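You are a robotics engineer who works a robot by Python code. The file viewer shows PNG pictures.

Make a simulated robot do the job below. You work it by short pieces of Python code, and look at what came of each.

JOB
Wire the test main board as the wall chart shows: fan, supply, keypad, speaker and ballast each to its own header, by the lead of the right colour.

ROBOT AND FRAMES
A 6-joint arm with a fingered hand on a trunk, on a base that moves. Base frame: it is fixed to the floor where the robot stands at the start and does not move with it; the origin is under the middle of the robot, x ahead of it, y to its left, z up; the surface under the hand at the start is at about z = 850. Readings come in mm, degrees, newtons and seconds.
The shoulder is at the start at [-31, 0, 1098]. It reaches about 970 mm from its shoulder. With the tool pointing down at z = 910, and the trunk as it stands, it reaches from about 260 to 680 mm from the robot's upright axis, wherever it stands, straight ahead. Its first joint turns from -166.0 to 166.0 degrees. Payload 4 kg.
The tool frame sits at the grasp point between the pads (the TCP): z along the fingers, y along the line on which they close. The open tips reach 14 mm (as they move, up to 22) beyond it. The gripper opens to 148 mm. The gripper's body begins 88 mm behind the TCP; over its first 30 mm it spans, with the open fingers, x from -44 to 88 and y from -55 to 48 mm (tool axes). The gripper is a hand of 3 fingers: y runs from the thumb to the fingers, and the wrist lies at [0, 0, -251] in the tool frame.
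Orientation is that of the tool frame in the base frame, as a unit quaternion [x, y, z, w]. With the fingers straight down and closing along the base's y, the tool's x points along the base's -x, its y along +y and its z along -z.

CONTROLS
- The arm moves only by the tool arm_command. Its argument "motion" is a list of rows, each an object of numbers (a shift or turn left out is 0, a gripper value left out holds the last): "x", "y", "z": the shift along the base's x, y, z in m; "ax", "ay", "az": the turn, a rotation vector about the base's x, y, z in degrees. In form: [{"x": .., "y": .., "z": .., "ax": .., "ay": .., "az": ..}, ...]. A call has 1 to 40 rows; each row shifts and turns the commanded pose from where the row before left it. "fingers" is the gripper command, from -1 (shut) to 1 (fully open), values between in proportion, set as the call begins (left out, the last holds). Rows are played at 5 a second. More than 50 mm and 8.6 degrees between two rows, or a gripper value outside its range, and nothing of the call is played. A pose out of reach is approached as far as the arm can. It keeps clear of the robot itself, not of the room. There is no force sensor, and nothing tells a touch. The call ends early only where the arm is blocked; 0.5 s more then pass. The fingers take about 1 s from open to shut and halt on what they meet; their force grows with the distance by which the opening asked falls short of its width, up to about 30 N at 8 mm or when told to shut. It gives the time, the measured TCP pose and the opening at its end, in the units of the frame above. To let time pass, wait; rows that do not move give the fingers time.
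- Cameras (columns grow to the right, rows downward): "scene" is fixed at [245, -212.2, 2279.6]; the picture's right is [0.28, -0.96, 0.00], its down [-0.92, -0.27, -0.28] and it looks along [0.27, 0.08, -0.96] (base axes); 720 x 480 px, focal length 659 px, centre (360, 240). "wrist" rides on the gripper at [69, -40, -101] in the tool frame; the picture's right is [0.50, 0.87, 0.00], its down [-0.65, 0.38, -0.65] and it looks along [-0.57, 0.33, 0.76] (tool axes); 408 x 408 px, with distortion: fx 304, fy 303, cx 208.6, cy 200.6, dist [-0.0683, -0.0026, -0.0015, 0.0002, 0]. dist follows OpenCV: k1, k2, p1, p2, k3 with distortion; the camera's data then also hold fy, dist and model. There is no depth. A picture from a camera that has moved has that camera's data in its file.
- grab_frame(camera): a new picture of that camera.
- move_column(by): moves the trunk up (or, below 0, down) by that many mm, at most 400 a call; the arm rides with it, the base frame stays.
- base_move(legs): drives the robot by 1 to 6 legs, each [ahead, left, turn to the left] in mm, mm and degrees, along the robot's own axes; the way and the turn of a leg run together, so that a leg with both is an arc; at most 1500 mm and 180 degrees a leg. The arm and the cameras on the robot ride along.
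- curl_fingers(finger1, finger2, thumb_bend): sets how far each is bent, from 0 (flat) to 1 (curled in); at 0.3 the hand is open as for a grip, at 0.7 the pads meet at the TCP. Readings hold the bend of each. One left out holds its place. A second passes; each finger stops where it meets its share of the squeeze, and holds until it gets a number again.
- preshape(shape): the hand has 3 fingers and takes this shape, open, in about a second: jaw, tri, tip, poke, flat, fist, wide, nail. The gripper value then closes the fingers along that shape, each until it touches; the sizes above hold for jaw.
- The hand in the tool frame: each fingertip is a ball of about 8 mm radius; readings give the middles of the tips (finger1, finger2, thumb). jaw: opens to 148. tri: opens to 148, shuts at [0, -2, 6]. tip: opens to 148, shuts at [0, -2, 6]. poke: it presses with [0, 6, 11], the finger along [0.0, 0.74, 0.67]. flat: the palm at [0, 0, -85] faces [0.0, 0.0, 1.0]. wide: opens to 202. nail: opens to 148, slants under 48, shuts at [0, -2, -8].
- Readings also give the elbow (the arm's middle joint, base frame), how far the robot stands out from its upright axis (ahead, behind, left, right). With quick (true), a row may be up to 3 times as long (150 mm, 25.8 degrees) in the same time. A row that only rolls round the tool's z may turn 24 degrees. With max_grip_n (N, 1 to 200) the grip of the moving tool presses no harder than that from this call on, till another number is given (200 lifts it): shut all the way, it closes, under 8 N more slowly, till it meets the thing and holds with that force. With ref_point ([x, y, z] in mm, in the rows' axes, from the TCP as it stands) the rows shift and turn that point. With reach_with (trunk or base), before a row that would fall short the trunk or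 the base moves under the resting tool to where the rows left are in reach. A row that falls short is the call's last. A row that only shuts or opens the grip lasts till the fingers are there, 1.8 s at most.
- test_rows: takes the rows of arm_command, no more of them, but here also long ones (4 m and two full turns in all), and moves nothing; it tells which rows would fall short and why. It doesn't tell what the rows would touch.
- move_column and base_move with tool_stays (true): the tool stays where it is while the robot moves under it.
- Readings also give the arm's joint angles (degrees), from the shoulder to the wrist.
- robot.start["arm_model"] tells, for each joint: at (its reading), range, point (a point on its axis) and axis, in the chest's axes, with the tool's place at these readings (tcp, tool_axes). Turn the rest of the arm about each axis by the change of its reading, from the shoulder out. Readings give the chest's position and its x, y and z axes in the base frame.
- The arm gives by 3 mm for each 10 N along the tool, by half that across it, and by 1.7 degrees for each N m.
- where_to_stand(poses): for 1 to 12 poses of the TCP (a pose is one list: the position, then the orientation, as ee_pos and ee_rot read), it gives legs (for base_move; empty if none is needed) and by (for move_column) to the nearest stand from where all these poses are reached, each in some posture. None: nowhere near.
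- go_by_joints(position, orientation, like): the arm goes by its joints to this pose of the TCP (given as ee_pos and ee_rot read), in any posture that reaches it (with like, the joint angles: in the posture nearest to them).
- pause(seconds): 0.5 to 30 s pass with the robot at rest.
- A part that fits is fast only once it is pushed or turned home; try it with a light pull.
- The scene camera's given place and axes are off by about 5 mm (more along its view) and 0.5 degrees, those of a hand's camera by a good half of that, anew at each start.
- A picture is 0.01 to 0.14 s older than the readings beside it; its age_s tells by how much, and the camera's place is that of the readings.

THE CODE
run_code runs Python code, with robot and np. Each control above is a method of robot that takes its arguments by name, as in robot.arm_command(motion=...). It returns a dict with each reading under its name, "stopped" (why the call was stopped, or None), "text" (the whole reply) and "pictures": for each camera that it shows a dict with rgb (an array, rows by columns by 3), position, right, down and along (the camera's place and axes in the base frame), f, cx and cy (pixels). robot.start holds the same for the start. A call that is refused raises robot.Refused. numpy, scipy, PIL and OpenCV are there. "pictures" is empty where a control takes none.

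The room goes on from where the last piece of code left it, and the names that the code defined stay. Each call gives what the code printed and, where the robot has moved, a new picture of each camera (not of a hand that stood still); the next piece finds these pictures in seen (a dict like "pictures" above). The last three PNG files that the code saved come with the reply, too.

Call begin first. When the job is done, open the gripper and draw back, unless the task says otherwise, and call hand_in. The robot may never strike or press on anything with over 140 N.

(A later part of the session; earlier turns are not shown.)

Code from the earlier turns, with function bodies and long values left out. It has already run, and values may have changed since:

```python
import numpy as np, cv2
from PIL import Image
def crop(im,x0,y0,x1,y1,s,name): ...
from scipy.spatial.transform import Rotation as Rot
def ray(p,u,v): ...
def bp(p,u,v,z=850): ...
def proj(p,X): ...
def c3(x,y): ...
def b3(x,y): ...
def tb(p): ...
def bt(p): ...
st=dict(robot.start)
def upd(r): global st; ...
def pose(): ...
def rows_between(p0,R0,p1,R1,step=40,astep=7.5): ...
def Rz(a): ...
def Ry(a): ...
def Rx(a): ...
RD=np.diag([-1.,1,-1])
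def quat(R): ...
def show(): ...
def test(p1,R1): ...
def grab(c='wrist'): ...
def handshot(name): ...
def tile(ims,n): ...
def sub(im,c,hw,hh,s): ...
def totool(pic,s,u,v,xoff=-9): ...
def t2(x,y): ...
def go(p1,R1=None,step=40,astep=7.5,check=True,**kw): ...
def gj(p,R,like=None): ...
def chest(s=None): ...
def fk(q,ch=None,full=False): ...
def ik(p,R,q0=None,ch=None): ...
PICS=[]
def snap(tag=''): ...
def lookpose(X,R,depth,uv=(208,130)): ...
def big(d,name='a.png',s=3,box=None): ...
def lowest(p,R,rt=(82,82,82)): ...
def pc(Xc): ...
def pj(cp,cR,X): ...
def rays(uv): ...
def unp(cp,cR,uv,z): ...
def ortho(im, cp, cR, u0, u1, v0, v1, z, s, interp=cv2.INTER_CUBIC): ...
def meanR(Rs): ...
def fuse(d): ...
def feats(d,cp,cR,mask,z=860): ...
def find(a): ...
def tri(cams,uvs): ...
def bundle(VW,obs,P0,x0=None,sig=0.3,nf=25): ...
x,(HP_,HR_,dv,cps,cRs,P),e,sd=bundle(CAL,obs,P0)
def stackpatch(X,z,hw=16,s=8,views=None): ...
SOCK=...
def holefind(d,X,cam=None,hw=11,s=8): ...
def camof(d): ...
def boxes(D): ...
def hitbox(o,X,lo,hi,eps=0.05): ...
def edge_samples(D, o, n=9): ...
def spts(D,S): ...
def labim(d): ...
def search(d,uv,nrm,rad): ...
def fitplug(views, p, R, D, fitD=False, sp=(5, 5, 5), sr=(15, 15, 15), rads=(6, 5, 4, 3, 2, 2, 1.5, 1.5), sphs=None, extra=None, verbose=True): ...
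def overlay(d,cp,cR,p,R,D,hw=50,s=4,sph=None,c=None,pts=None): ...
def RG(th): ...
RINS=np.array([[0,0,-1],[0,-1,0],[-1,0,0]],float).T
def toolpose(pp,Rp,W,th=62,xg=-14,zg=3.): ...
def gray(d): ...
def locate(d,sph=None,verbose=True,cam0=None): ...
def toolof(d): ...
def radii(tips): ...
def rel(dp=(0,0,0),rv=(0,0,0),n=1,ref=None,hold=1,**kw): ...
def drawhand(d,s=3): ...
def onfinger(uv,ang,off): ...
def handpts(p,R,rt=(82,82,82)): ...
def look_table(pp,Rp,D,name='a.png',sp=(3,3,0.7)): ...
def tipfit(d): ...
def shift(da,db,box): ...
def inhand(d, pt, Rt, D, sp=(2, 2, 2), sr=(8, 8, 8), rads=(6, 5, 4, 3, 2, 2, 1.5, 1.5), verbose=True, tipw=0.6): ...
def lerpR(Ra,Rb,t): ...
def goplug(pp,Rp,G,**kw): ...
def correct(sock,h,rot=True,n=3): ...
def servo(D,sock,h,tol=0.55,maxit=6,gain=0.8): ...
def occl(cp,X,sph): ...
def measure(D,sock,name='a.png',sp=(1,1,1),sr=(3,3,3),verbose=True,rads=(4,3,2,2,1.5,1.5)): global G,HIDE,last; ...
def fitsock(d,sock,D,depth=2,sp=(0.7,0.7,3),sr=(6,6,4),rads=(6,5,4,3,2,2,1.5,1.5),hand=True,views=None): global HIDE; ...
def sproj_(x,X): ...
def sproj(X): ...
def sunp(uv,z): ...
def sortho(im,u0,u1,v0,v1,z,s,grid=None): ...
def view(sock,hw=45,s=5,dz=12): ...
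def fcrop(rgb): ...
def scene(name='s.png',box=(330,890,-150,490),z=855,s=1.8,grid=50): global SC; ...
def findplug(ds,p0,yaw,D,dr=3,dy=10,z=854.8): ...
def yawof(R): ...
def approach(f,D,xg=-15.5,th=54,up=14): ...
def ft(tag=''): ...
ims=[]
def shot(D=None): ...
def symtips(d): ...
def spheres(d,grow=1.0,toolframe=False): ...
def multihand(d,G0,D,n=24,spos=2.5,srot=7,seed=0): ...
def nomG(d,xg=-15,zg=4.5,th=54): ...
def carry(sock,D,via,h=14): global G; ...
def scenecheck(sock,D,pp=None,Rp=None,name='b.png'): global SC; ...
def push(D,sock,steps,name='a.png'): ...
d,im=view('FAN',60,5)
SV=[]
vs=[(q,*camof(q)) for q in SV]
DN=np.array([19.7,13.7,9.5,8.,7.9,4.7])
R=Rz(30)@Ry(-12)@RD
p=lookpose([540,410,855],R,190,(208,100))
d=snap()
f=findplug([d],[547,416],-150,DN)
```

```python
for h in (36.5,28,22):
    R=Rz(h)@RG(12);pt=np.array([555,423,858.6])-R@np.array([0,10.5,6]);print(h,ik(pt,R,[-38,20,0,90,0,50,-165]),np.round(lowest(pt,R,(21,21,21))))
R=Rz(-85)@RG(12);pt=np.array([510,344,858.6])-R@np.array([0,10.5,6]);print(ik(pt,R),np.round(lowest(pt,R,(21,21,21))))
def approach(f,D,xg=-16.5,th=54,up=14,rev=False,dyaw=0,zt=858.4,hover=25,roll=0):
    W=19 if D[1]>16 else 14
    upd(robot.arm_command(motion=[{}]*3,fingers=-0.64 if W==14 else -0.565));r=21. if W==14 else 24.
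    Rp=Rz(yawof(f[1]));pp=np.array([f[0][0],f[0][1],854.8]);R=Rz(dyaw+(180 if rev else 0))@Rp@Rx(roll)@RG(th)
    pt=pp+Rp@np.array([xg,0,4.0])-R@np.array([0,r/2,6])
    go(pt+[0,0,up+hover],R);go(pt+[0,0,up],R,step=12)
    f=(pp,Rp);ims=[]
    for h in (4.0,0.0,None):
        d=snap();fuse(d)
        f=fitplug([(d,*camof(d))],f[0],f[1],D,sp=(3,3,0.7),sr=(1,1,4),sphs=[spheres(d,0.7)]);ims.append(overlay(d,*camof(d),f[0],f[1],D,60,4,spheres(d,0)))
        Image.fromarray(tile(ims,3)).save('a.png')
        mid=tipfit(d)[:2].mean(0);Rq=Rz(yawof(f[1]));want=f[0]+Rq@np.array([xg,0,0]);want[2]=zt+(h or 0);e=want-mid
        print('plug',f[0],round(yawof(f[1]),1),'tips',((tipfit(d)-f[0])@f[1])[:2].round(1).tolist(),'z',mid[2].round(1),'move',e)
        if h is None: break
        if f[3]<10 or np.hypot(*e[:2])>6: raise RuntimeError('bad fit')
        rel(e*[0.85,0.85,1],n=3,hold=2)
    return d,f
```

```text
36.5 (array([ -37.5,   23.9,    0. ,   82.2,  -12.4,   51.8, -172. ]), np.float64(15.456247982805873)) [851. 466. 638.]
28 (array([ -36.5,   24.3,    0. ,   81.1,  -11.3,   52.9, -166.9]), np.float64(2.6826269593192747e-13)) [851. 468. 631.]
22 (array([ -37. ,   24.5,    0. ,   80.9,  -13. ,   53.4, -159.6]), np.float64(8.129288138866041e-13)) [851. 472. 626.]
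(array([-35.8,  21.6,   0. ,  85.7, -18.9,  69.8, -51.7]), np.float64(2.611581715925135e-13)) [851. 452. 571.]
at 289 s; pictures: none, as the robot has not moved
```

```python
print(unp(*camof(d),[(100/2.5,580/2.5),(640/2.5,402/2.5),(1015/2.5,281/2.5)],850))
upd(robot.arm_command(motion=[{}]*3,fingers=-0.64))
p,R=pose();go([530,390,930],Rz(-20)@RG(12))
d,f=approach(f,DN,xg=-12,th=12,rev=True,dyaw=-8,up=16,hover=20);show()
```

```text
[[817.7 480.2 850. ]
 [535.4 478.6 850. ]
 [432.3 478.1 850. ]]
fit: n 36 score 30.0 med 0.2 sd [0.34, 0.29, 0.63, 0.96, 0.96, 0.93]
plug [546.  415.8 854.5] -144.3 tips [[-10.5, 16.9, 20.9], [-14.7, -19.0, 21.9]] z 875.9 move [  0.   -1.3 -13.5]
fit: n 62 score 51.1 med 0.18 sd [0.32, 0.25, 0.56, 0.85, 0.84, 0.71]
plug [545.6 416.2 854.5] -143.8 tips [[-9.4, 19.3, 7.9], [-13.7, -16.6, 8.6]] z 862.6 move [-0.5  1.4 -4.2]
fit: n 61 score 51.5 med 0.18 sd [0.32, 0.24, 0.55, 0.84, 0.83, 0.7]
plug [546.  415.9 854.3] -143.7 tips [[-9.7, 17.8, 5.7], [-14.8, -18.8, 4.8]] z 859.4 move [-0.  -0.5 -1. ]
pos [564.3 426.3 867.1] x [0.479, -0.878, -0.001] y [-0.859, -0.468, -0.205] z [0.18, 0.099, -0.979] w 25.9 bend [0.63, 0.63, 0.63]
  q [-36.4, 24.4, 0.0, 80.6, -10.9, 53.2, -167.9] out [565.0, 317.0, 381.0, 260.0] elbow [ 259.2  199.3 1223.8]
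at 298 s; pictures: scene, wrist, a.png
```

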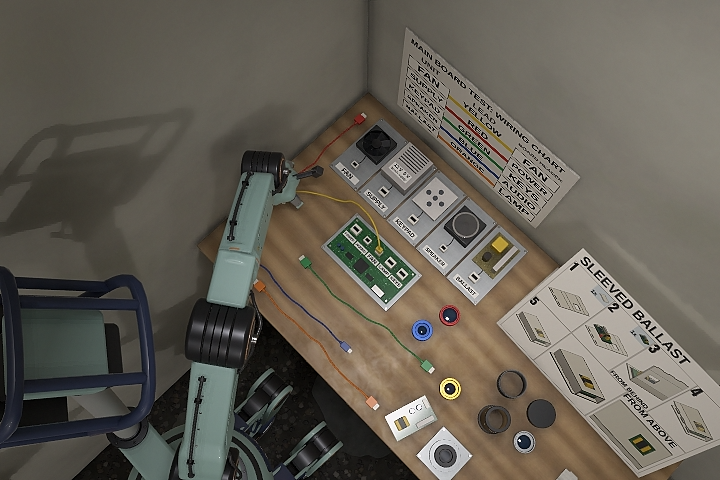

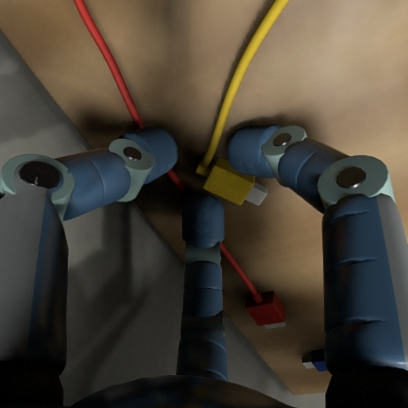

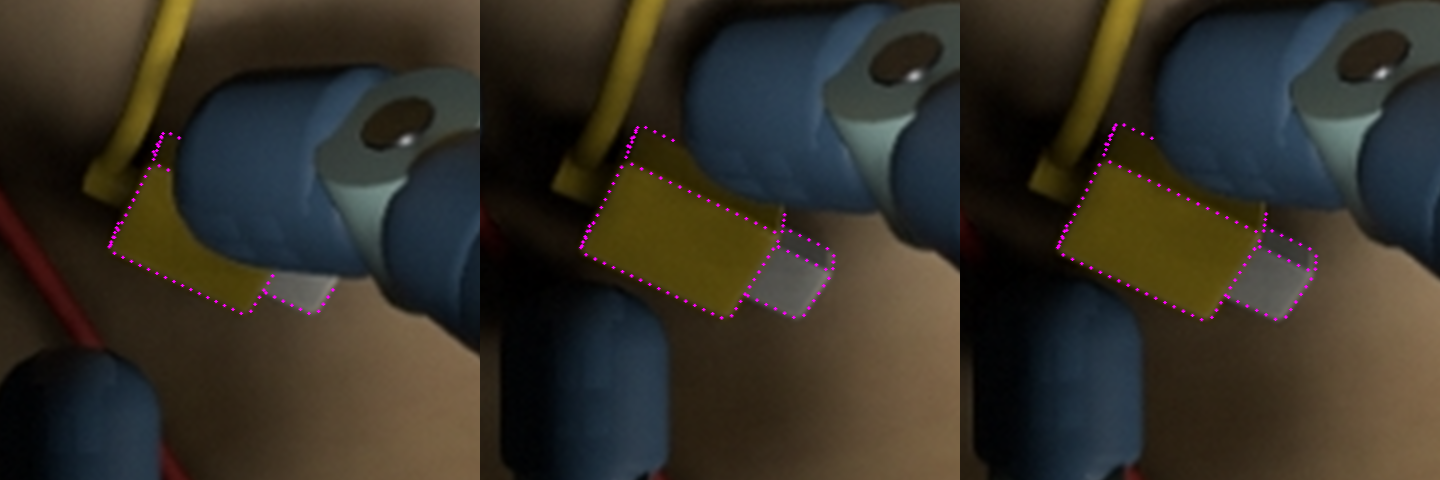

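```python
p,R=toolof(d);G=(R.T@(f[0]-p),R.T@f[1])
rel([0,0,-1.5],hold=2)
upd(robot.curl_fingers(finger1=0.69,finger2=0.69));ft()
rel([0,0,10],n=4,hold=2);ft();d=snap();fuse(d);g=multihand(d,G,DN,12);G=g[:2]
Image.fromarray(overlay(d,HP_,HR_,g[0],g[1],DN,60,5,spheres(d,0,True))).save('a.png')
```

```text
tips [[13.6, 6.6, 8.7], [-13.1, 6.9, 8.1]] sep 26.7 [0.65, 0.66, 0.63] z 868.0
 tips [[12.1, 6.0, 12.5], [-13.1, 5.5, 12.4]] sep 25.2 [0.64, 0.64, 0.63] z 873.4
fit: n 23 score 20.9 med 0.12 sd [0.83, 0.58, 1.24, 2.28, 6.71, 2.45]
in hand: tips [[-13.1, 12.5, 6.0], [-14.6, -12.6, 6.2], [-37.8, 1.0, 19.5]] theta -15.0 x_t [0.042, 0.999, 0.002]
at 301 s; pictures: scene, wrist, a.png
```

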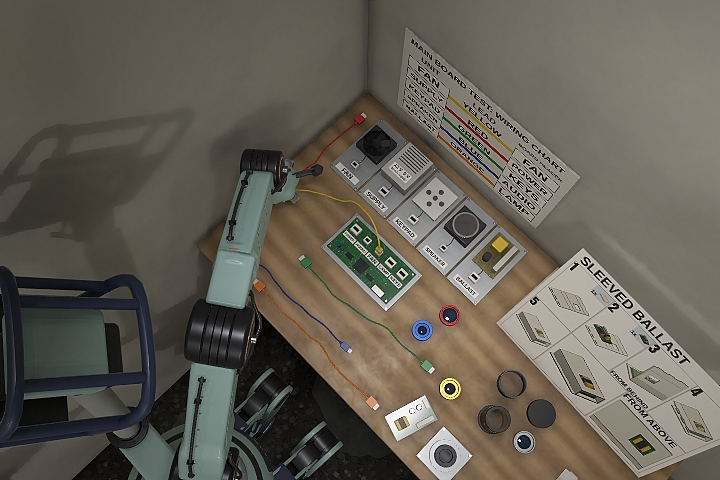

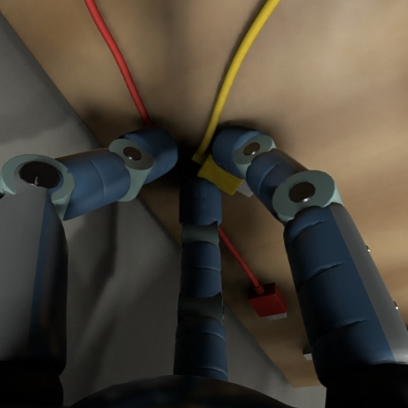

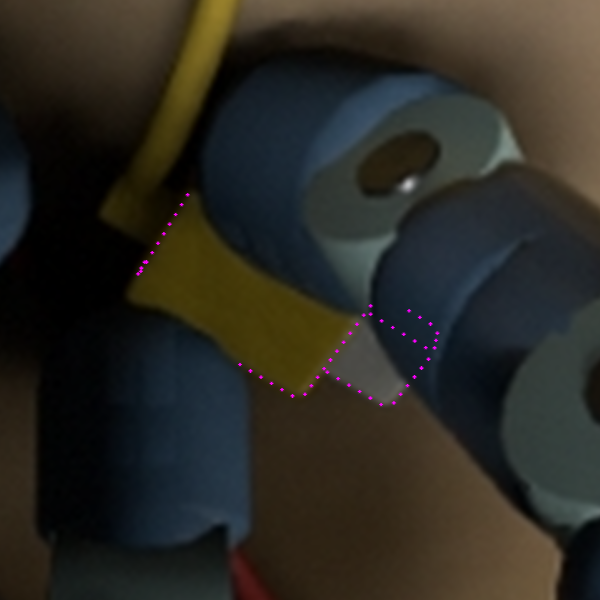

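```python
print(d['p'],d['pf'],tipfit(d)[:,2])
rel([0,0,6],n=3,hold=2);ft();d=snap();fuse(d);print(d['pf'],tipfit(d)[:,2]);g=multihand(d,G,DN,8);G=g[:2]
Image.fromarray(np.clip(sub(d['rgb'],(204,180),150,150,3).astype(float)**0.7*5.5,0,255).astype(np.uint8)).save('a.png')
```

```text
[563.7 427.3 873.4] [563.  428.5 874.1] [860.6 860.8 872.8]
 tips [[12.1, 6.0, 12.5], [-12.7, 4.7, 11.5]] sep 24.9 [0.64, 0.64, 0.63] z 880.9
[564.3 428.1 880.6] [867.1 868.4 879.3]
fit: n 28 score 22.7 med 0.2 sd [0.72, 0.44, 1.06, 3.88, 6.27, 2.44]
in hand: tips [[-12.3, 12.4, 7.6], [-14.6, -12.4, 7.8], [-35.9, 0.5, 22.7]] theta -20.2 x_t [0.058, 0.997, 0.044]
at 302 s; pictures: scene, wrist, a.png
```

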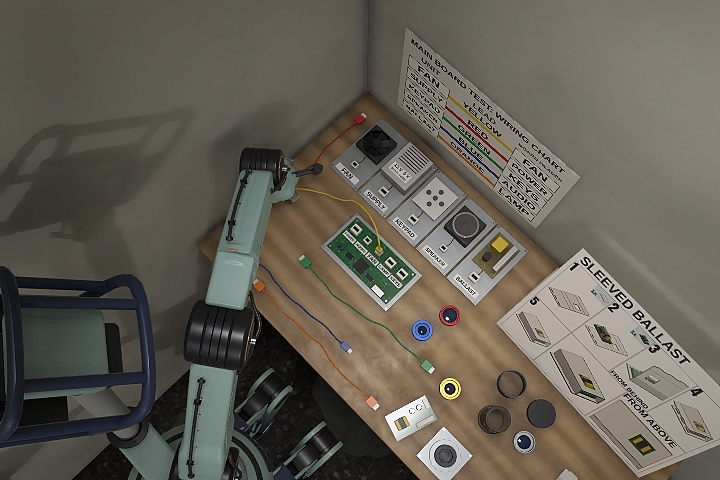

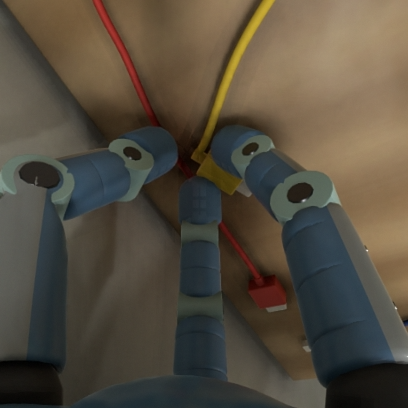

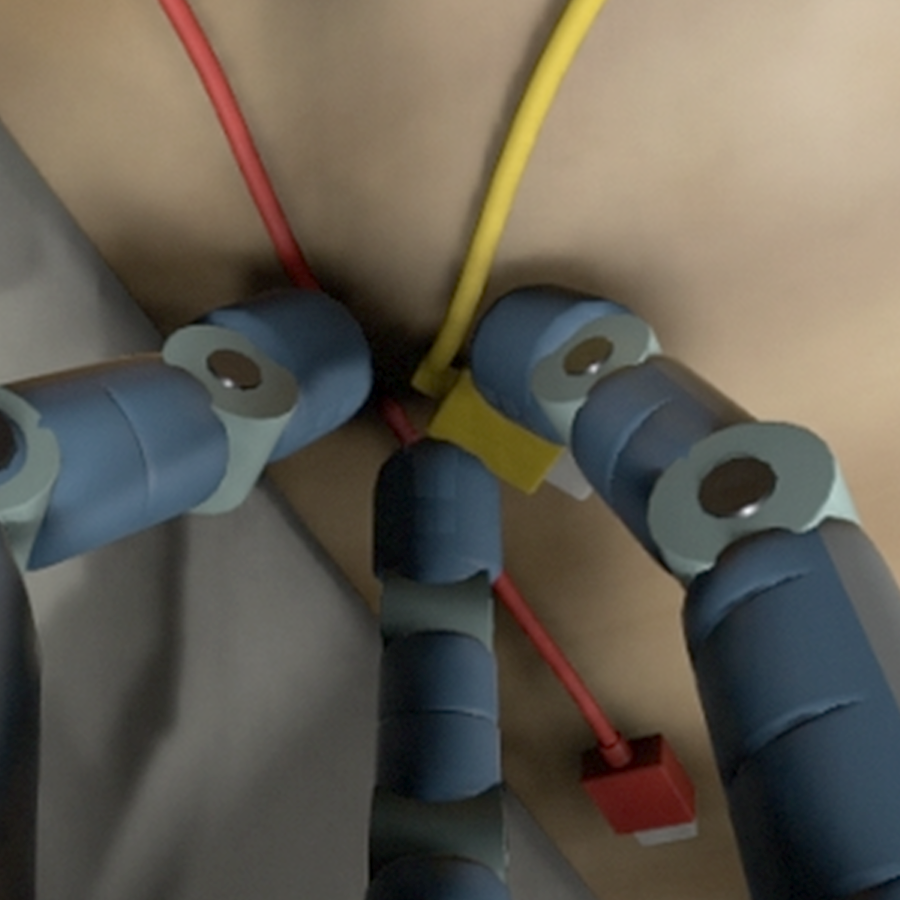

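```python
p,R=pose();Rp=R@G[1];y0=yawof(Rp);print(y0,Rot.from_matrix(Rp).as_euler('ZYX',degrees=True))
def pinchgo(mid,R,**kw):
    m=np.array(st['fingertips'])[:2].mean(0);return go(np.array(mid,float)-R@m,R,**kw)
R0_=R
pinchgo([535,375,878],R0_,step=12)
dl=(95-y0-360) if 95-y0>180 else 95-y0;print(dl)
pinchgo([520,350,878],Rz(dl/2)@R0_,step=12,astep=6)
pinchgo([511,342,878],Rz(dl)@R0_,step=12,astep=6);show()
d=snap();fuse(d);g=multihand(d,G,DN,10);G=g[:2];p,R=toolof(d);print(Rot.from_matrix(R@G[1]).as_euler('ZYX',degrees=True),p+R@G[0])
Image.fromarray(overlay(d,HP_,HR_,g[0],g[1],DN,60,5,spheres(d,0,True))).save('a.png')
```

```text
-148.05731448458772 [-148.1   -8.3   -3.1]
-116.94268551541228
pos [510.8 340.  890.7] x [-1.0, -0.031, 0.001] y [-0.031, 0.978, -0.207] z [0.005, -0.207, -0.978] w 15.3 bend [0.64, 0.64, 0.63]
  q [-36.3, 21.1, 0.0, 82.2, -18.0, 74.3, -49.4] out [494.0, 317.0, 367.0, 260.0] elbow [ 247.6  187.9 1237.5]
fit: n 14 score 11.8 med 0.21 sd [0.66, 0.49, 1.04, 4.51, 7.13, 2.52]
in hand: tips [[-12.0, 12.2, 3.4], [-14.7, -12.3, 7.1], [-36.6, 2.7, 18.6]] theta -16.9 x_t [0.068, 0.993, -0.096]
[95.6 -4.8  5.3] [509.4 356.2 873.5]
at 308 s; pictures: scene, wrist, a.png
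```

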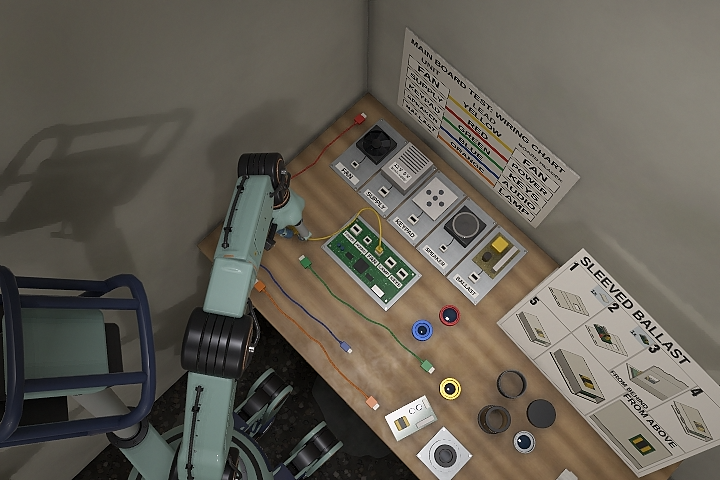

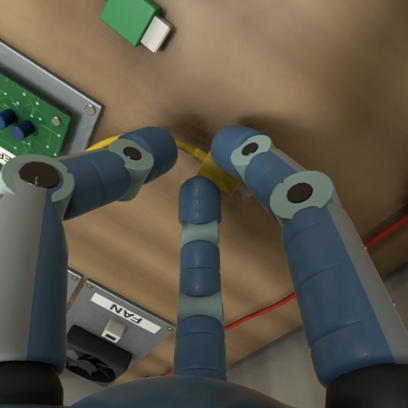

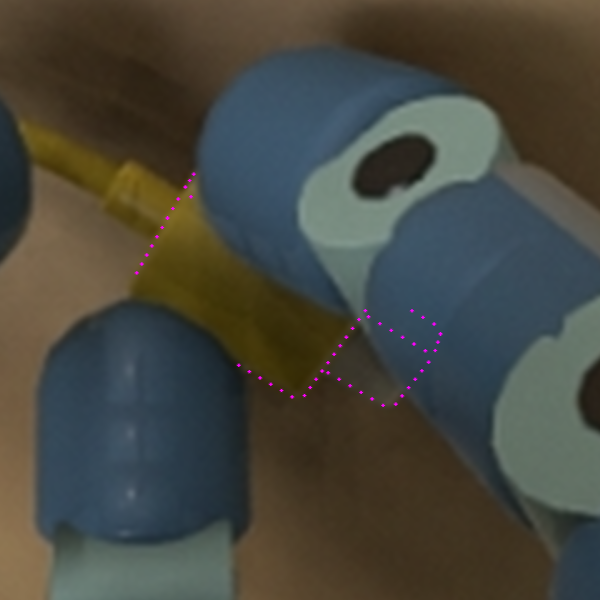

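```python
def putdown(z=860.3,b=0.62):
    d=snap();fuse(d);zz=tipfit(d)[:2,2].mean();rel([0,0,z-zz],n=max(2,int(abs(z-zz)/4)),hold=2)
    upd(robot.curl_fingers(finger1=b,finger2=b));ft('open');rel([0,0,30],n=4)
putdown()
go([505,330,930],Rz(-60)@RG(5))
go([505,320,930],Rz(-150)@RG(5));show()
R=Rz(95)@RG(40);p=lookpose([510,352,855],R,175,(205,110));print(p,ik(p,R),np.round(lowest(p,R,(21,21,21))))
go([500,315,930],Rz(150)@RG(10));show()
go(p+[0,0,15],R);show();d=snap();fuse(d)
f=findplug([d],[509,356],95,DN,dr=5,dy=15)
Image.fromarray(overlay(d,*camof(d),f[0],f[1],DN,70,6)).save('a.png');scene('b.png')
```

```text
open tips [[19.6, 11.6, 7.8], [-19.9, 11.0, 5.9]] sep 39.6 [0.62, 0.62, 0.63] z 875.0
pos [501.4 320.5 929.7] x [-0.498, 0.867, 0.004] y [0.863, 0.496, -0.09] z [-0.08, -0.042, -0.996] w 23.2 bend [0.62, 0.62, 0.63]
  q [-30.5, 15.6, 0.0, 82.7, -6.5, 76.1, 2.1] out [507.0, 317.0, 357.0, 260.0] elbow [ 231.9  156.1 1256. ]
[511.3 306.6 901.7] (array([ -7.7,  11.6,   0. , 102.1,  45.2,  60.8,  67.2]), np.float64(7.593352068379389e-12)) [882. 334. 603.]
pos [502.  314.7 929.8] x [0.5, 0.866, -0.011] y [0.852, -0.493, -0.177] z [-0.158, 0.079, -0.984] w 23.2 bend [0.62, 0.62, 0.63]
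  q [-25.5, 15.5, 0.0, 82.6, 2.7, 76.6, 54.6] out [527.0, 317.0, 357.0, 260.0] elbow [ 238.2  146.  1255.6]
pos [511.9 306.7 916.6] x [0.997, 0.081, 0.007] y [0.067, -0.765, -0.64] z [-0.047, 0.639, -0.768] w 23.2 bend [0.62, 0.62, 0.63]
  q [-7.9, 10.2, 0.0, 101.4, 44.4, 61.6, 69.0] out [538.0, 317.0, 357.0, 260.0] elbow [ 219.    99.6 1272.2]
found [507.6 363.  855. ] [75.2  0.3 -0.3] score 22
at 321 s; pictures: scene, wrist, a.png, b.png
```

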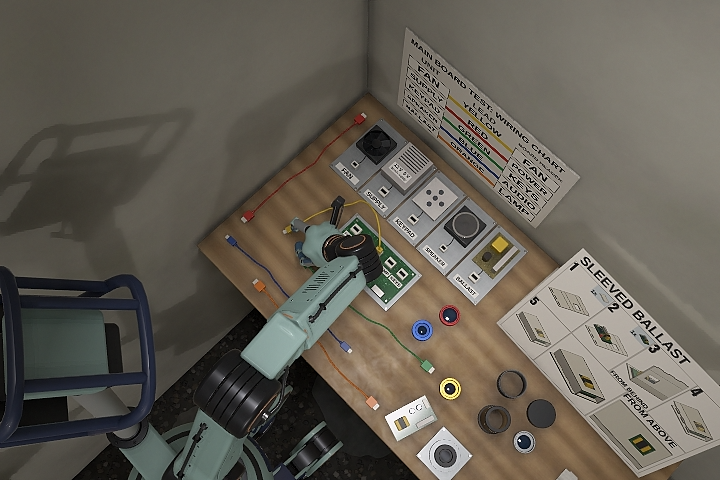

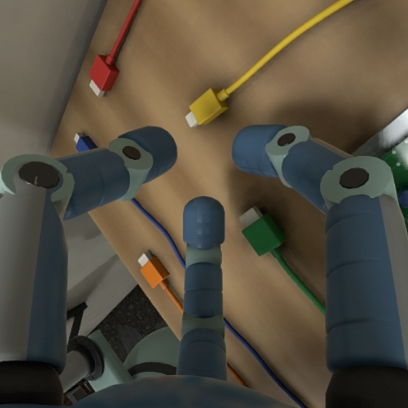

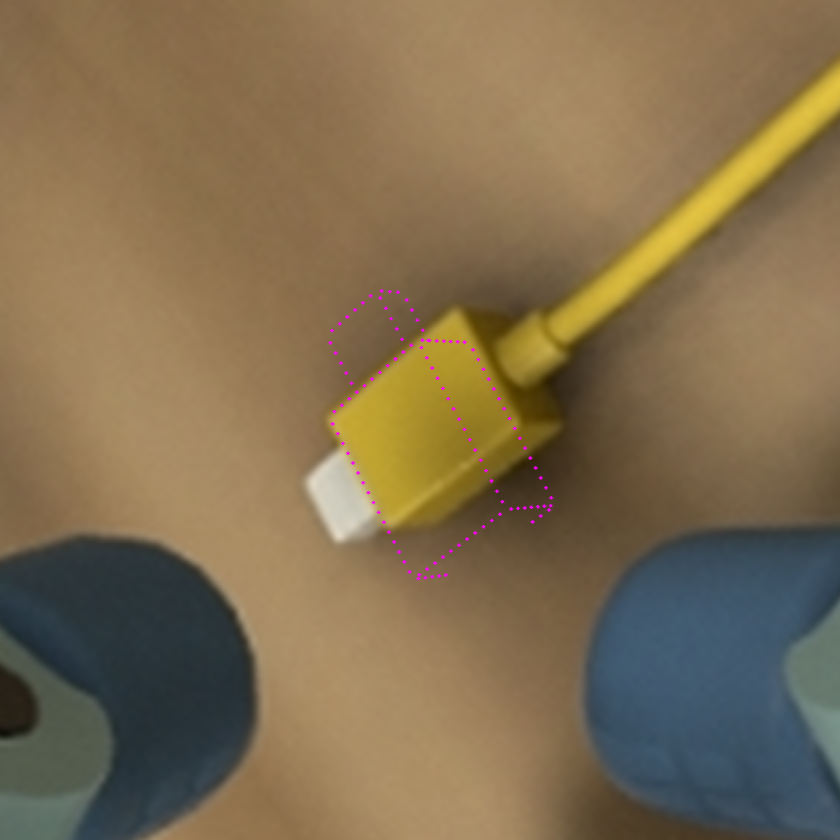

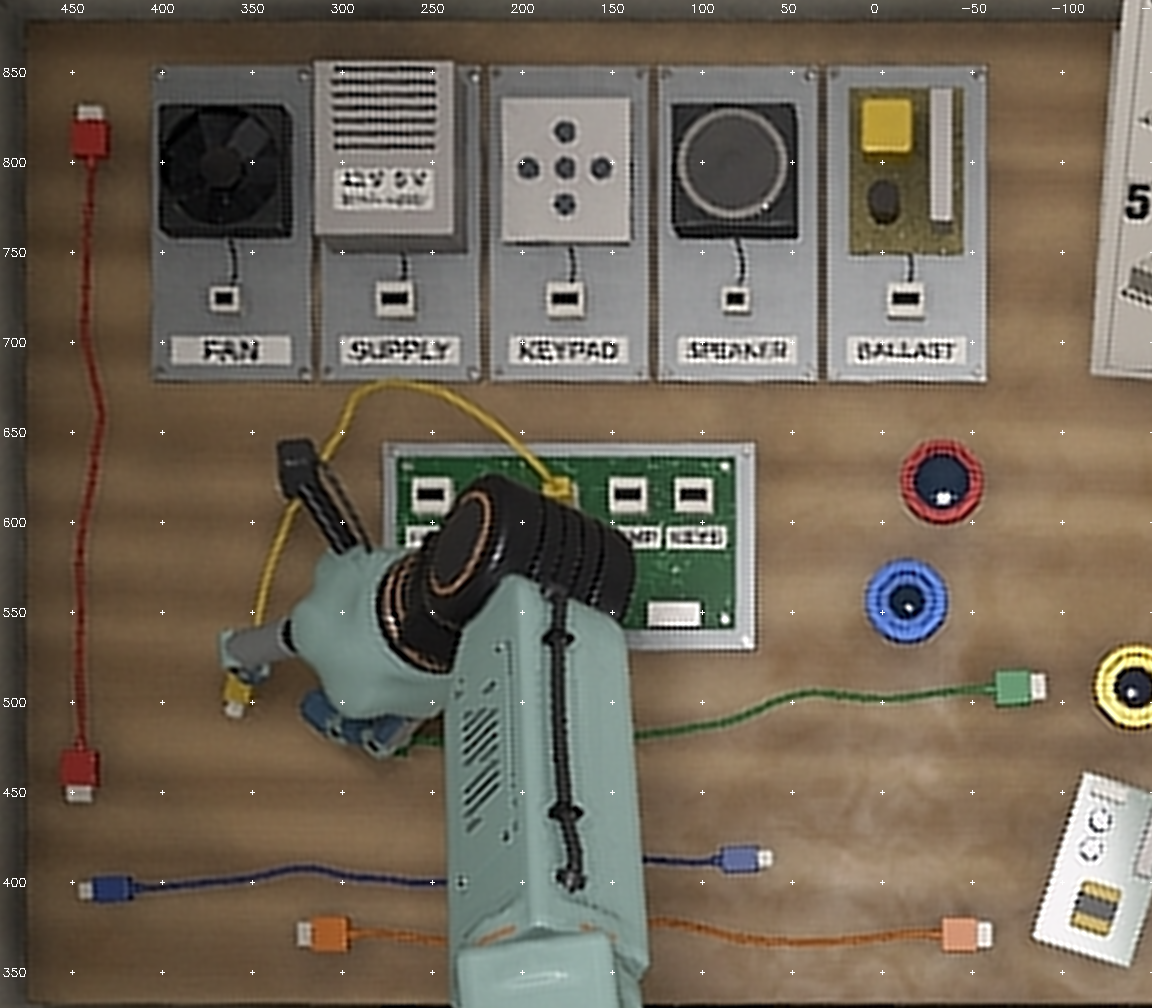

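```python
f=findplug([d],[500,359],170,DN,dr=4,dy=10)
def chat(z):
    cp,_=chest();return np.array([cp[0]+np.interp(z,[947,1027,1104,1170],[0,-8,-3,0]),cp[1],z]),Ry(np.interp(z,[947,1027,1104,1170],[12.6,10.9,8.9,7.5]))
for z in (947,1027,1104,1160):
    out=[]
    for th in (54,48):
        p,R=toolpose(f[0],Rz(yawof(f[1])),14,th,-16.5);q,e=ik(p,R,[-20,40,0,50,0,100,0],chat(z));out+=[q,round(e,1)]
    p,R=toolpose(SOCK['fan'],RINS,14,54,-16.5);q,e=ik(p,R,[-20,40,0,50,0,30,0],chat(z))
    print(z,*out,'| ins',q,round(e,1))
```

```text
found [498.8 358.5 854.7] [164.7  -0.3  -1.4] score 70
947 [-18.5  49.4   0.   46.3  27.3 115.   37.6] 14.8 [-19.6  48.9   0.   44.3  24.  114.1  38. ] 0.0 | ins [-30.1  27.6   0.   78.3 -39.4  36.4  54.5] 0.0
1027 [-17.8  62.1   0.   37.4  26.7 115.   35.8] 4.2 [-18.8  57.5   0.   43.8  23.1 108.6  34.4] 0.0 | ins [-28.6  35.7   0.   80.4 -46.5  28.8  63.2] 0.0
1104 [-17.6  72.1   0.   33.7  26.1 111.7  33.2] 0.0 [-18.4  65.2   0.   45.   22.7 102.3  31.1] 0.0 | ins [-28.   43.9   0.   82.6 -59.1  22.7  77.7] 0.0
1160 [-17.5  80.8   0.   27.4  26.2 110.7  32.4] 0.0 [-18.3  72.4   0.   42.1  22.8  99.5  29.6] 0.0 | ins [-27.8  50.7   0.   82.1 -70.4  20.   90.1] 0.0
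at 321 s; pictures: none, as the robot has not moved
```

```python
go([510,330,960],Rz(130)@RG(25))
upd(robot.move_column(by=160,tool_stays=True));show();print(chest()[0])
go([520,350,930],Rz(165)@RG(45));show()
d,f=approach(f,DN,xg=-17,th=52);show()
```

```text
pos [509.6 328.2 959.8] x [0.765, 0.644, -0.003] y [0.583, -0.695, -0.42] z [-0.272, 0.32, -0.907] w 23.2 bend [0.62, 0.62, 0.63]
  q [-17.3, 30.1, 0.0, 88.7, 22.5, 64.7, 55.4] out [556.0, 294.0, 357.0, 260.0] elbow [ 296.2  151.9 1363.5]
[  10.4   84.6 1102.3]
pos [520.2 351.1 929.3] x [0.259, 0.966, 0.002] y [0.681, -0.181, -0.709] z [-0.684, 0.185, -0.705] w 23.2 bend [0.62, 0.62, 0.63]
  q [-18.7, 57.6, 0.0, 48.4, 21.6, 103.8, 32.4] out [681.0, 293.0, 357.0, 260.0] elbow [ 380.7  192.7 1213.4]
fit: n 53 score 46.4 med 0.11 sd [0.46, 0.3, 0.6, 0.9, 0.76, 0.75]
plug [499.8 357.7 854.8] 165.6 tips [[-14.5, -19.2, 16.1], [-13.3, 18.2, 17.4]] z 871.5 move [ 2.8 -1.2 -9.1]
fit: n 60 score 50.2 med 0.16 sd [0.47, 0.28, 0.57, 0.85, 0.75, 0.75]
plug [499.9 357.7 854.8] 165.5 tips [[-17.0, -17.7, 8.6], [-15.8, 19.7, 10.0]] z 863.9 move [ 0.8  0.9 -5.5]
fit: n 63 score 50.2 med 0.18 sd [0.49, 0.28, 0.55, 0.77, 0.75, 0.73]
plug [499.3 358.1 854.7] 165.4 tips [[-16.8, -17.1, 4.9], [-15.9, 19.9, 4.2]] z 859.2 move [ 0.9  1.2 -0.8]
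pos [514.9 353.9 869.9] x [0.268, 0.963, -0.001] y [0.593, -0.166, -0.788] z [-0.759, 0.21, -0.616] w 25.9 bend [0.63, 0.63, 0.63]
  q [-17.8, 68.0, 0.0, 40.4, 24.8, 107.4, 32.1] out [691.0, 293.0, 357.0, 260.0] elbow [ 396.3  196.3 1146.3]
at 332 s; pictures: scene, wrist, a.png
```

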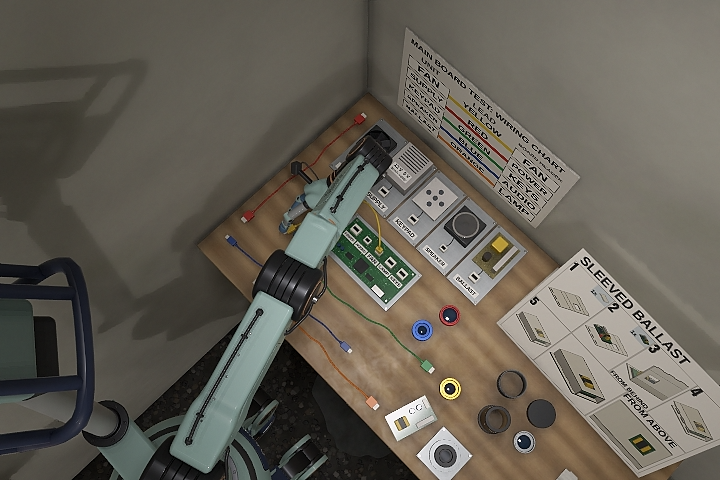

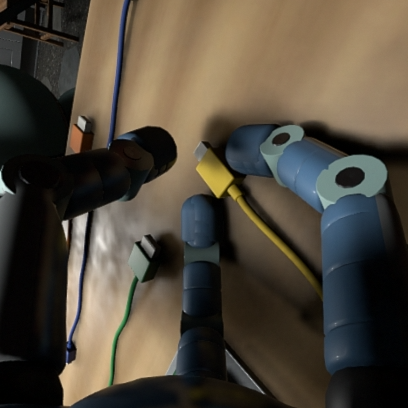

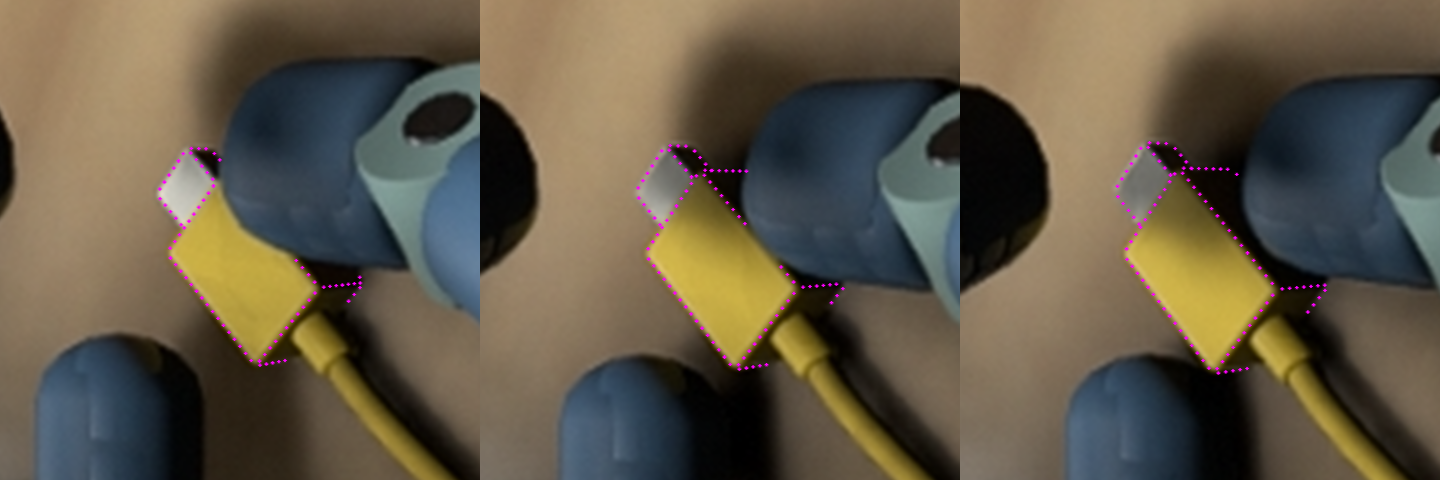

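```python
def grip(d,f,D,xg=-17,lift=8):
    global G,ims
    W=19 if D[1]>16 else 14;b0=0.66 if W==14 else 0.645;b1=0.72 if W==14 else 0.705
    mid=tipfit(d)[:2].mean(0);want=f[0]+Rz(yawof(f[1]))@np.array([xg,0,0]);want[2]=856.9;ims=[]
    e=want-mid;e[:2]*=0.7
    rel(e,hold=2);ft('down');shot()
    upd(robot.curl_fingers(finger1=b0,finger2=b0));ft('touch');shot()
    rel([0,0,-1.5],hold=2);ft('down')
    upd(robot.curl_fingers(finger1=b1,finger2=b1));ft('squeeze');shot()
    rel([0,0,lift],n=4,hold=2);ft('up');shot()
    upd(robot.curl_fingers(finger1=b1+.01,finger2=b1+.01));ft('again');d=shot()
    g=multihand(d,nomG(d,xg+1,4.5),D);G=g[:2]
    im=overlay(d,HP_,HR_,g[0],g[1],D,50,6,spheres(d,0,True));ims.append(im[90:510])
    Image.fromarray(tile(ims,3)).save('a.png');return g
g=grip(d,f,DN)
```

```text
down tips [[18.2, 8.7, 6.0], [-18.0, 8.7, 4.8]] sep 36.2 [0.64, 0.63, 0.63] z 869.2
touch tips [[13.6, 6.0, 7.4], [-12.4, 7.6, 6.2]] sep 26.1 [0.66, 0.67, 0.63] z 867.4
down tips [[13.6, 6.0, 7.4], [-11.6, 6.1, 6.1]] sep 25.2 [0.66, 0.67, 0.63] z 867.1
squeeze tips [[13.3, 4.0, 8.2], [-11.9, 2.8, 6.5]] sep 25.3 [0.67, 0.67, 0.63] z 865.6
up tips [[13.3, 4.0, 8.2], [-11.9, 2.8, 6.5]] sep 25.3 [0.67, 0.67, 0.63] z 871.1
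again tips [[12.5, 3.0, 6.1], [-12.4, 2.8, 6.2]] sep 24.9 [0.67, 0.68, 0.63] z 871.1
fit: n 46 score 35.7 med 0.23 sd [0.52, 0.24, 0.92, 1.01, 1.32, 1.44]
in hand: tips [[-16.9, -12.3, 3.9], [-15.2, 12.6, 4.4], [-1.3, -1.0, 22.5]] theta 51.0 x_t [-0.064, -0.998, -0.016]
at 338 s; pictures: scene, wrist, a.png
```

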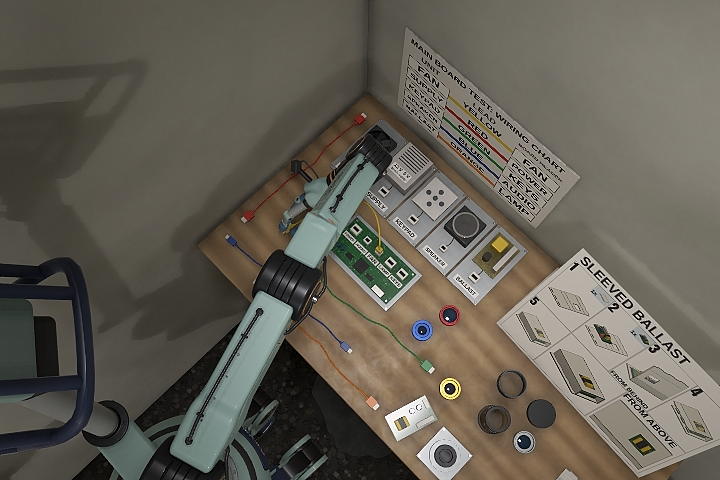

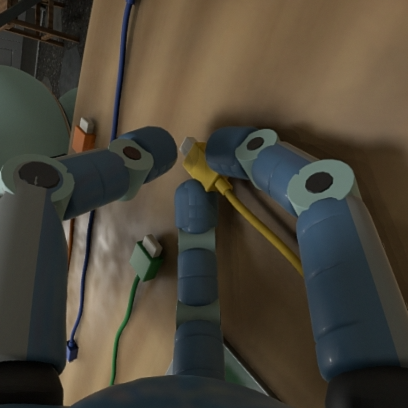

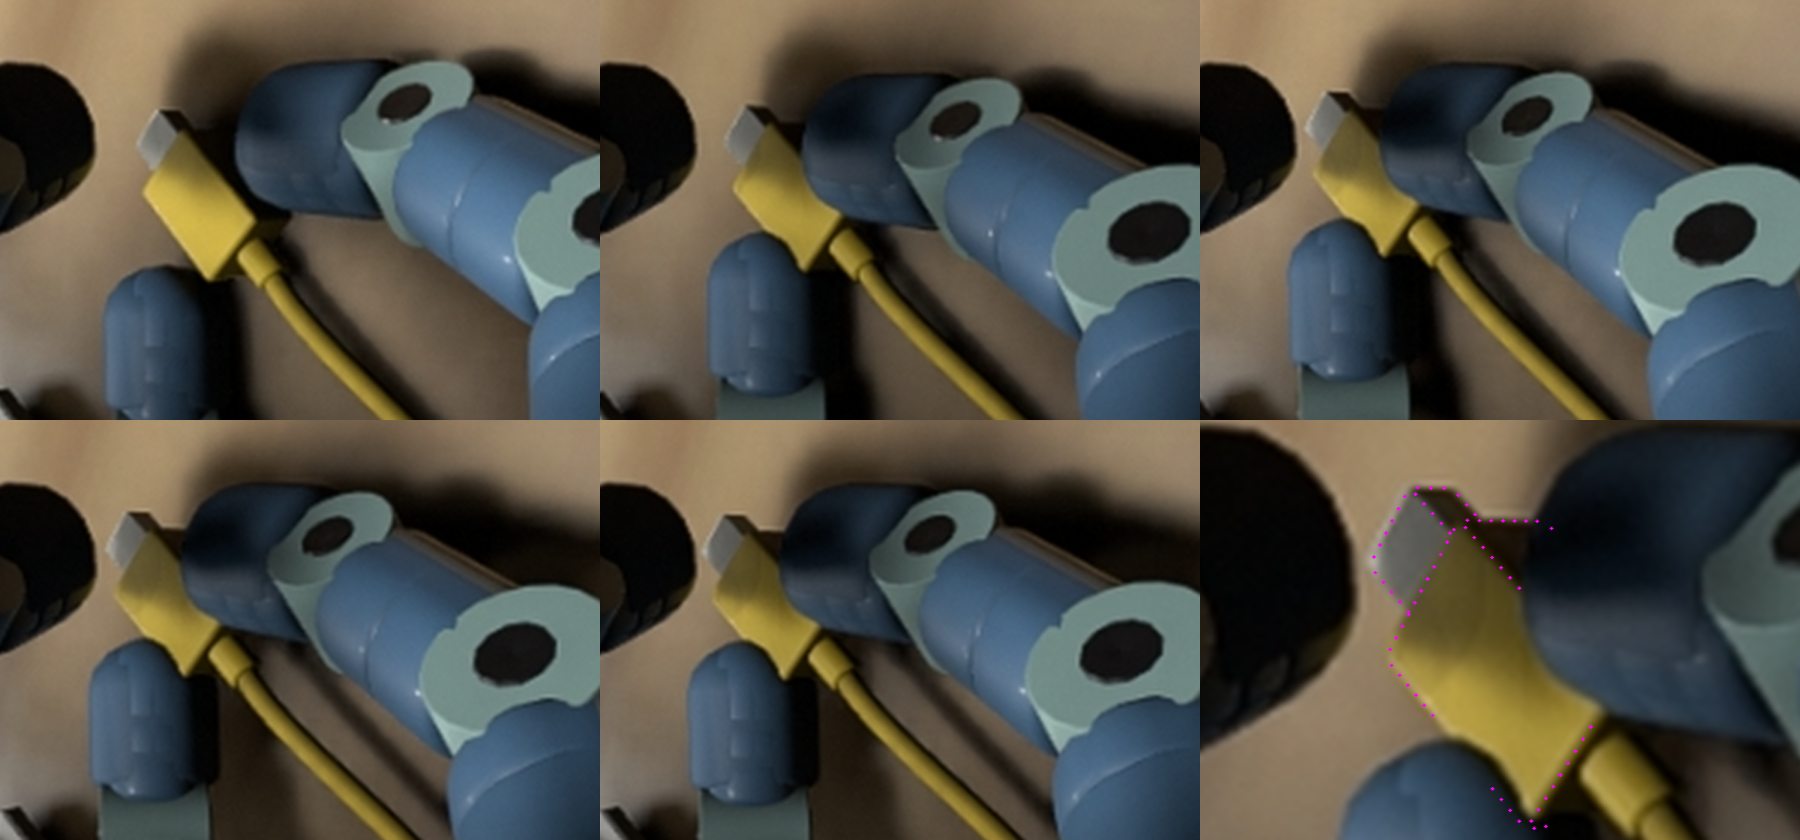

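```python
p,R=pose();P0_=p+R@G[0];R0_=R@G[1]
goplug(P0_+[5,0,35],R0_,G,step=12)
goplug([560,358,910],lerpR(R0_,RINS,0.55),G,step=12,astep=4);ft()
upd(robot.move_column(by=-160,tool_stays=True));show()
d=snap();fuse(d);g=multihand(d,G,DN,6,1,3);G=g[:2]
carry('fan',DN,[(0.6,[620,360,910]),(1,[690,362,905])])
```

```text
tips [[12.5, 3.0, 6.1], [-12.4, 2.8, 6.2]] sep 24.9 [0.67, 0.68, 0.63] z 932.2
pos [563.2 357.8 932.7] x [0.137, 0.986, 0.09] y [0.99, -0.134, -0.042] z [-0.029, 0.095, -0.995] w 12.3 bend [0.67, 0.68, 0.63]
  q [-28.2, 22.4, 0.0, 70.1, -0.5, 75.2, 35.6] out [552.0, 317.0, 360.0, 260.0] elbow [ 266.1  172.4 1226.3]
fit: n 32 score 26.4 med 0.18 sd [0.63, 0.27, 1.05, 1.28, 2.0, 1.8]
in hand: tips [[-17.2, -12.6, 4.6], [-15.7, 12.3, 4.9], [-1.0, -1.1, 22.6]] theta 48.8 x_t [-0.051, -0.999, -0.01]
fit: n 38 score 32.7 med 0.12 sd [0.54, 0.25, 0.96, 1.19, 1.35, 1.44]
in hand: tips [[-17.5, -12.5, 4.1], [-15.8, 12.4, 3.9], [-2.3, -0.6, 22.7]] theta 52.3 x_t [-0.06, -0.998, 0.014]
 tips [[12.5, 3.0, 6.1], [-12.4, 2.8, 6.2]] sep 24.9 [0.67, 0.68, 0.63] z 922.6
locate: n 36 in 31 med 0.24 corr [0.13, 1.39, -0.45, -0.02, 0.0, -0.01] sd [0.21, 0.15, 0.31]
fit: n 34 score 28.0 med 0.18 sd [0.54, 0.24, 0.92, 1.15, 1.51, 1.44]
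in hand: tips [[-17.6, -12.5, 4.3], [-15.9, 12.3, 4.1], [-2.5, -0.7, 23.0]] theta 52.7 x_t [-0.06, -0.998, 0.011]
nose-socket [-0.54, 1.36, 15.79] turn [-0.3, 0.4, -0.1] score 28 nloc 31 tool [710.2, 363.1, 910.9] G [-1.1, -3.9, 22.0]
[-29.3, 24.4, 0.0, 79.4, -35.9, 33.7, 52.0]
at 350 s; pictures: scene, wrist, a.png
```

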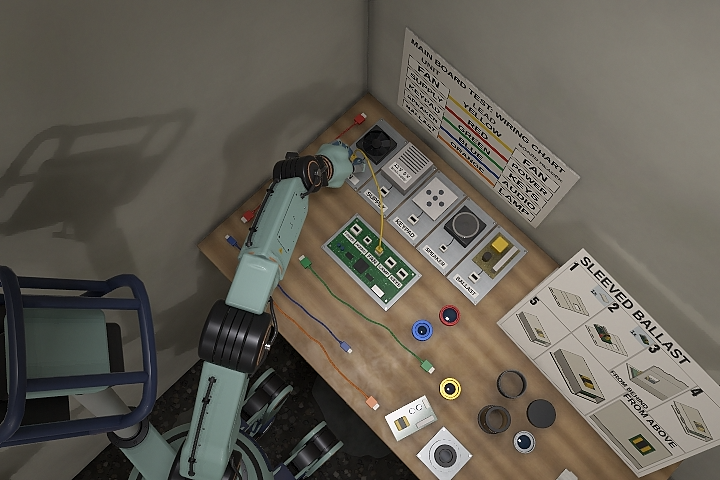

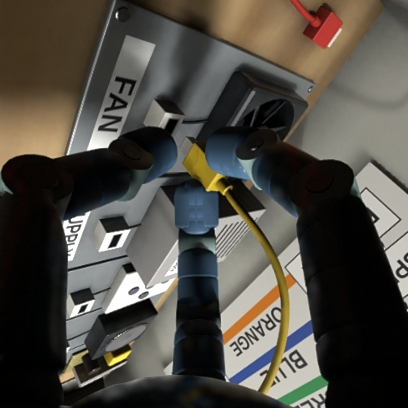

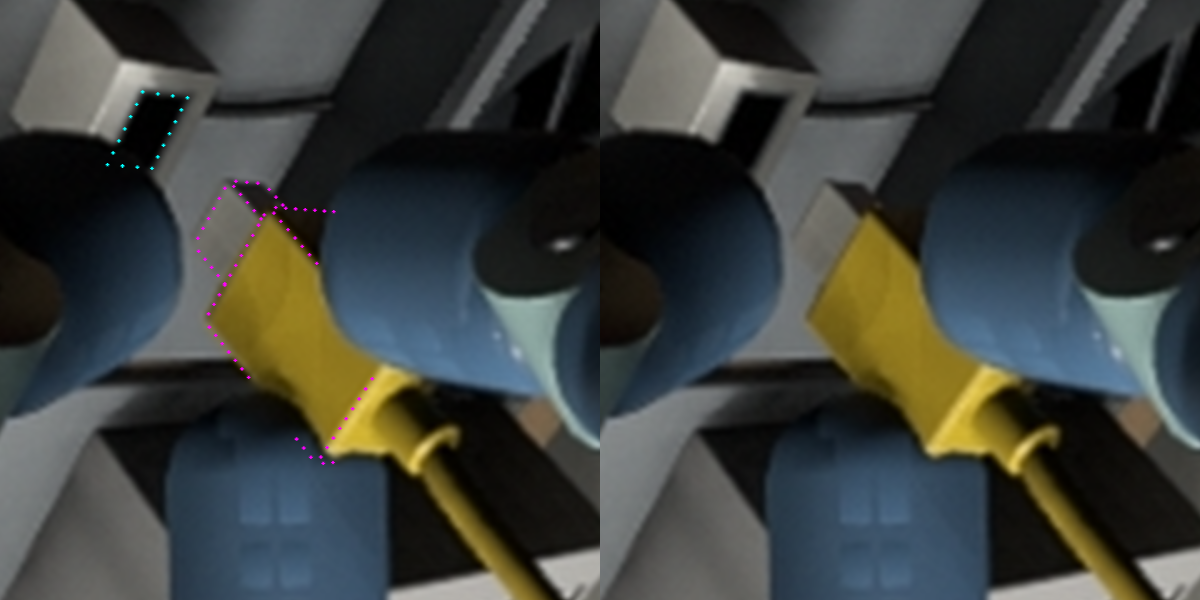

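```python
print(servo(DN,'fan',5,0.9));print(servo(DN,'fan',2.0))
push(DN,'fan',[2,2,[0.4,0,-2],[0.4,0,-2]])
```

```text
nose-socket [-0.11, 1.66, 4.6] turn [-0.1, 0.2, -0.3] score 32 nloc 37 tool [710.6, 363.4, 899.8] G [-1.1, -3.9, 22.1]
nose-socket [-0.05, -1.42, 4.84] turn [-0.0, -0.0, -0.2] score 33 nloc 39 tool [710.6, 360.4, 900.1] G [-1.2, -4.0, 22.2]
nose-socket [-0.2, 0.17, 5.81] turn [-0.0, -0.2, -0.3] score 32 nloc 35 tool [710.5, 362.0, 901.1] G [-1.2, -4.0, 22.2]
True
nose-socket [0.26, -1.47, 1.51] turn [0.0, -0.2, -0.4] score 32 nloc 43 tool [710.9, 360.4, 896.8] G [-1.2, -3.9, 22.3]
nose-socket [-0.61, 0.38, 1.66] turn [-0.0, -0.4, -0.3] score 33 nloc 39 tool [710.0, 362.3, 897.1] G [-1.2, -4.0, 22.3]
nose-socket [0.67, 0.29, 2.53] turn [0.0, -0.4, -0.3] score 32 nloc 33 tool [711.3, 362.2, 897.9] G [-1.3, -3.9, 22.4]
nose-socket [0.18, -0.4, 1.28] turn [0.0, -0.5, -0.3] score 32 nloc 36 tool [710.8, 361.5, 896.7] G [-1.2, -4.0, 22.4]
True
nose-socket [1.86, -1.04, -0.95] turn [-0.2, 1.8, -0.3] score 28 nloc 49 tool [711.4, 360.7, 894.1] G [-1.1, -3.2, 22.6]
    tips [[12.5, 3.0, 6.1], [-12.4, 2.8, 6.2]] sep 24.9 [0.67, 0.68, 0.63] z 893.3
nose-socket [1.81, -0.78, -1.86] turn [0.1, 4.0, -0.3] score 26 nloc 40 tool [710.5, 361.2, 892.8] G [-1.3, -2.5, 22.6]
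    tips [[12.5, 3.0, 6.1], [-12.4, 2.8, 6.2]] sep 24.9 [0.67, 0.68, 0.63] z 893.8
nose-socket [2.14, -0.89, -2.66] turn [0.8, 4.4, -0.4] score 24 nloc 38 tool [710.4, 361.4, 891.6] G [-1.5, -2.0, 22.5]
    tips [[12.5, 3.0, 6.1], [-12.4, 2.8, 6.2]] sep 24.9 [0.67, 0.68, 0.63] z 892.4
nose-socket [2.53, -1.02, -3.19] turn [2.2, 2.5, -0.3] score 24 nloc 38 tool [711.3, 361.8, 891.1] G [-1.8, -2.2, 22.3]
    tips [[12.5, 3.0, 6.1], [-12.4, 2.8, 6.2]] sep 24.9 [0.67, 0.68, 0.63] z 891.6
at 359 s; pictures: scene, wrist, a.png
```

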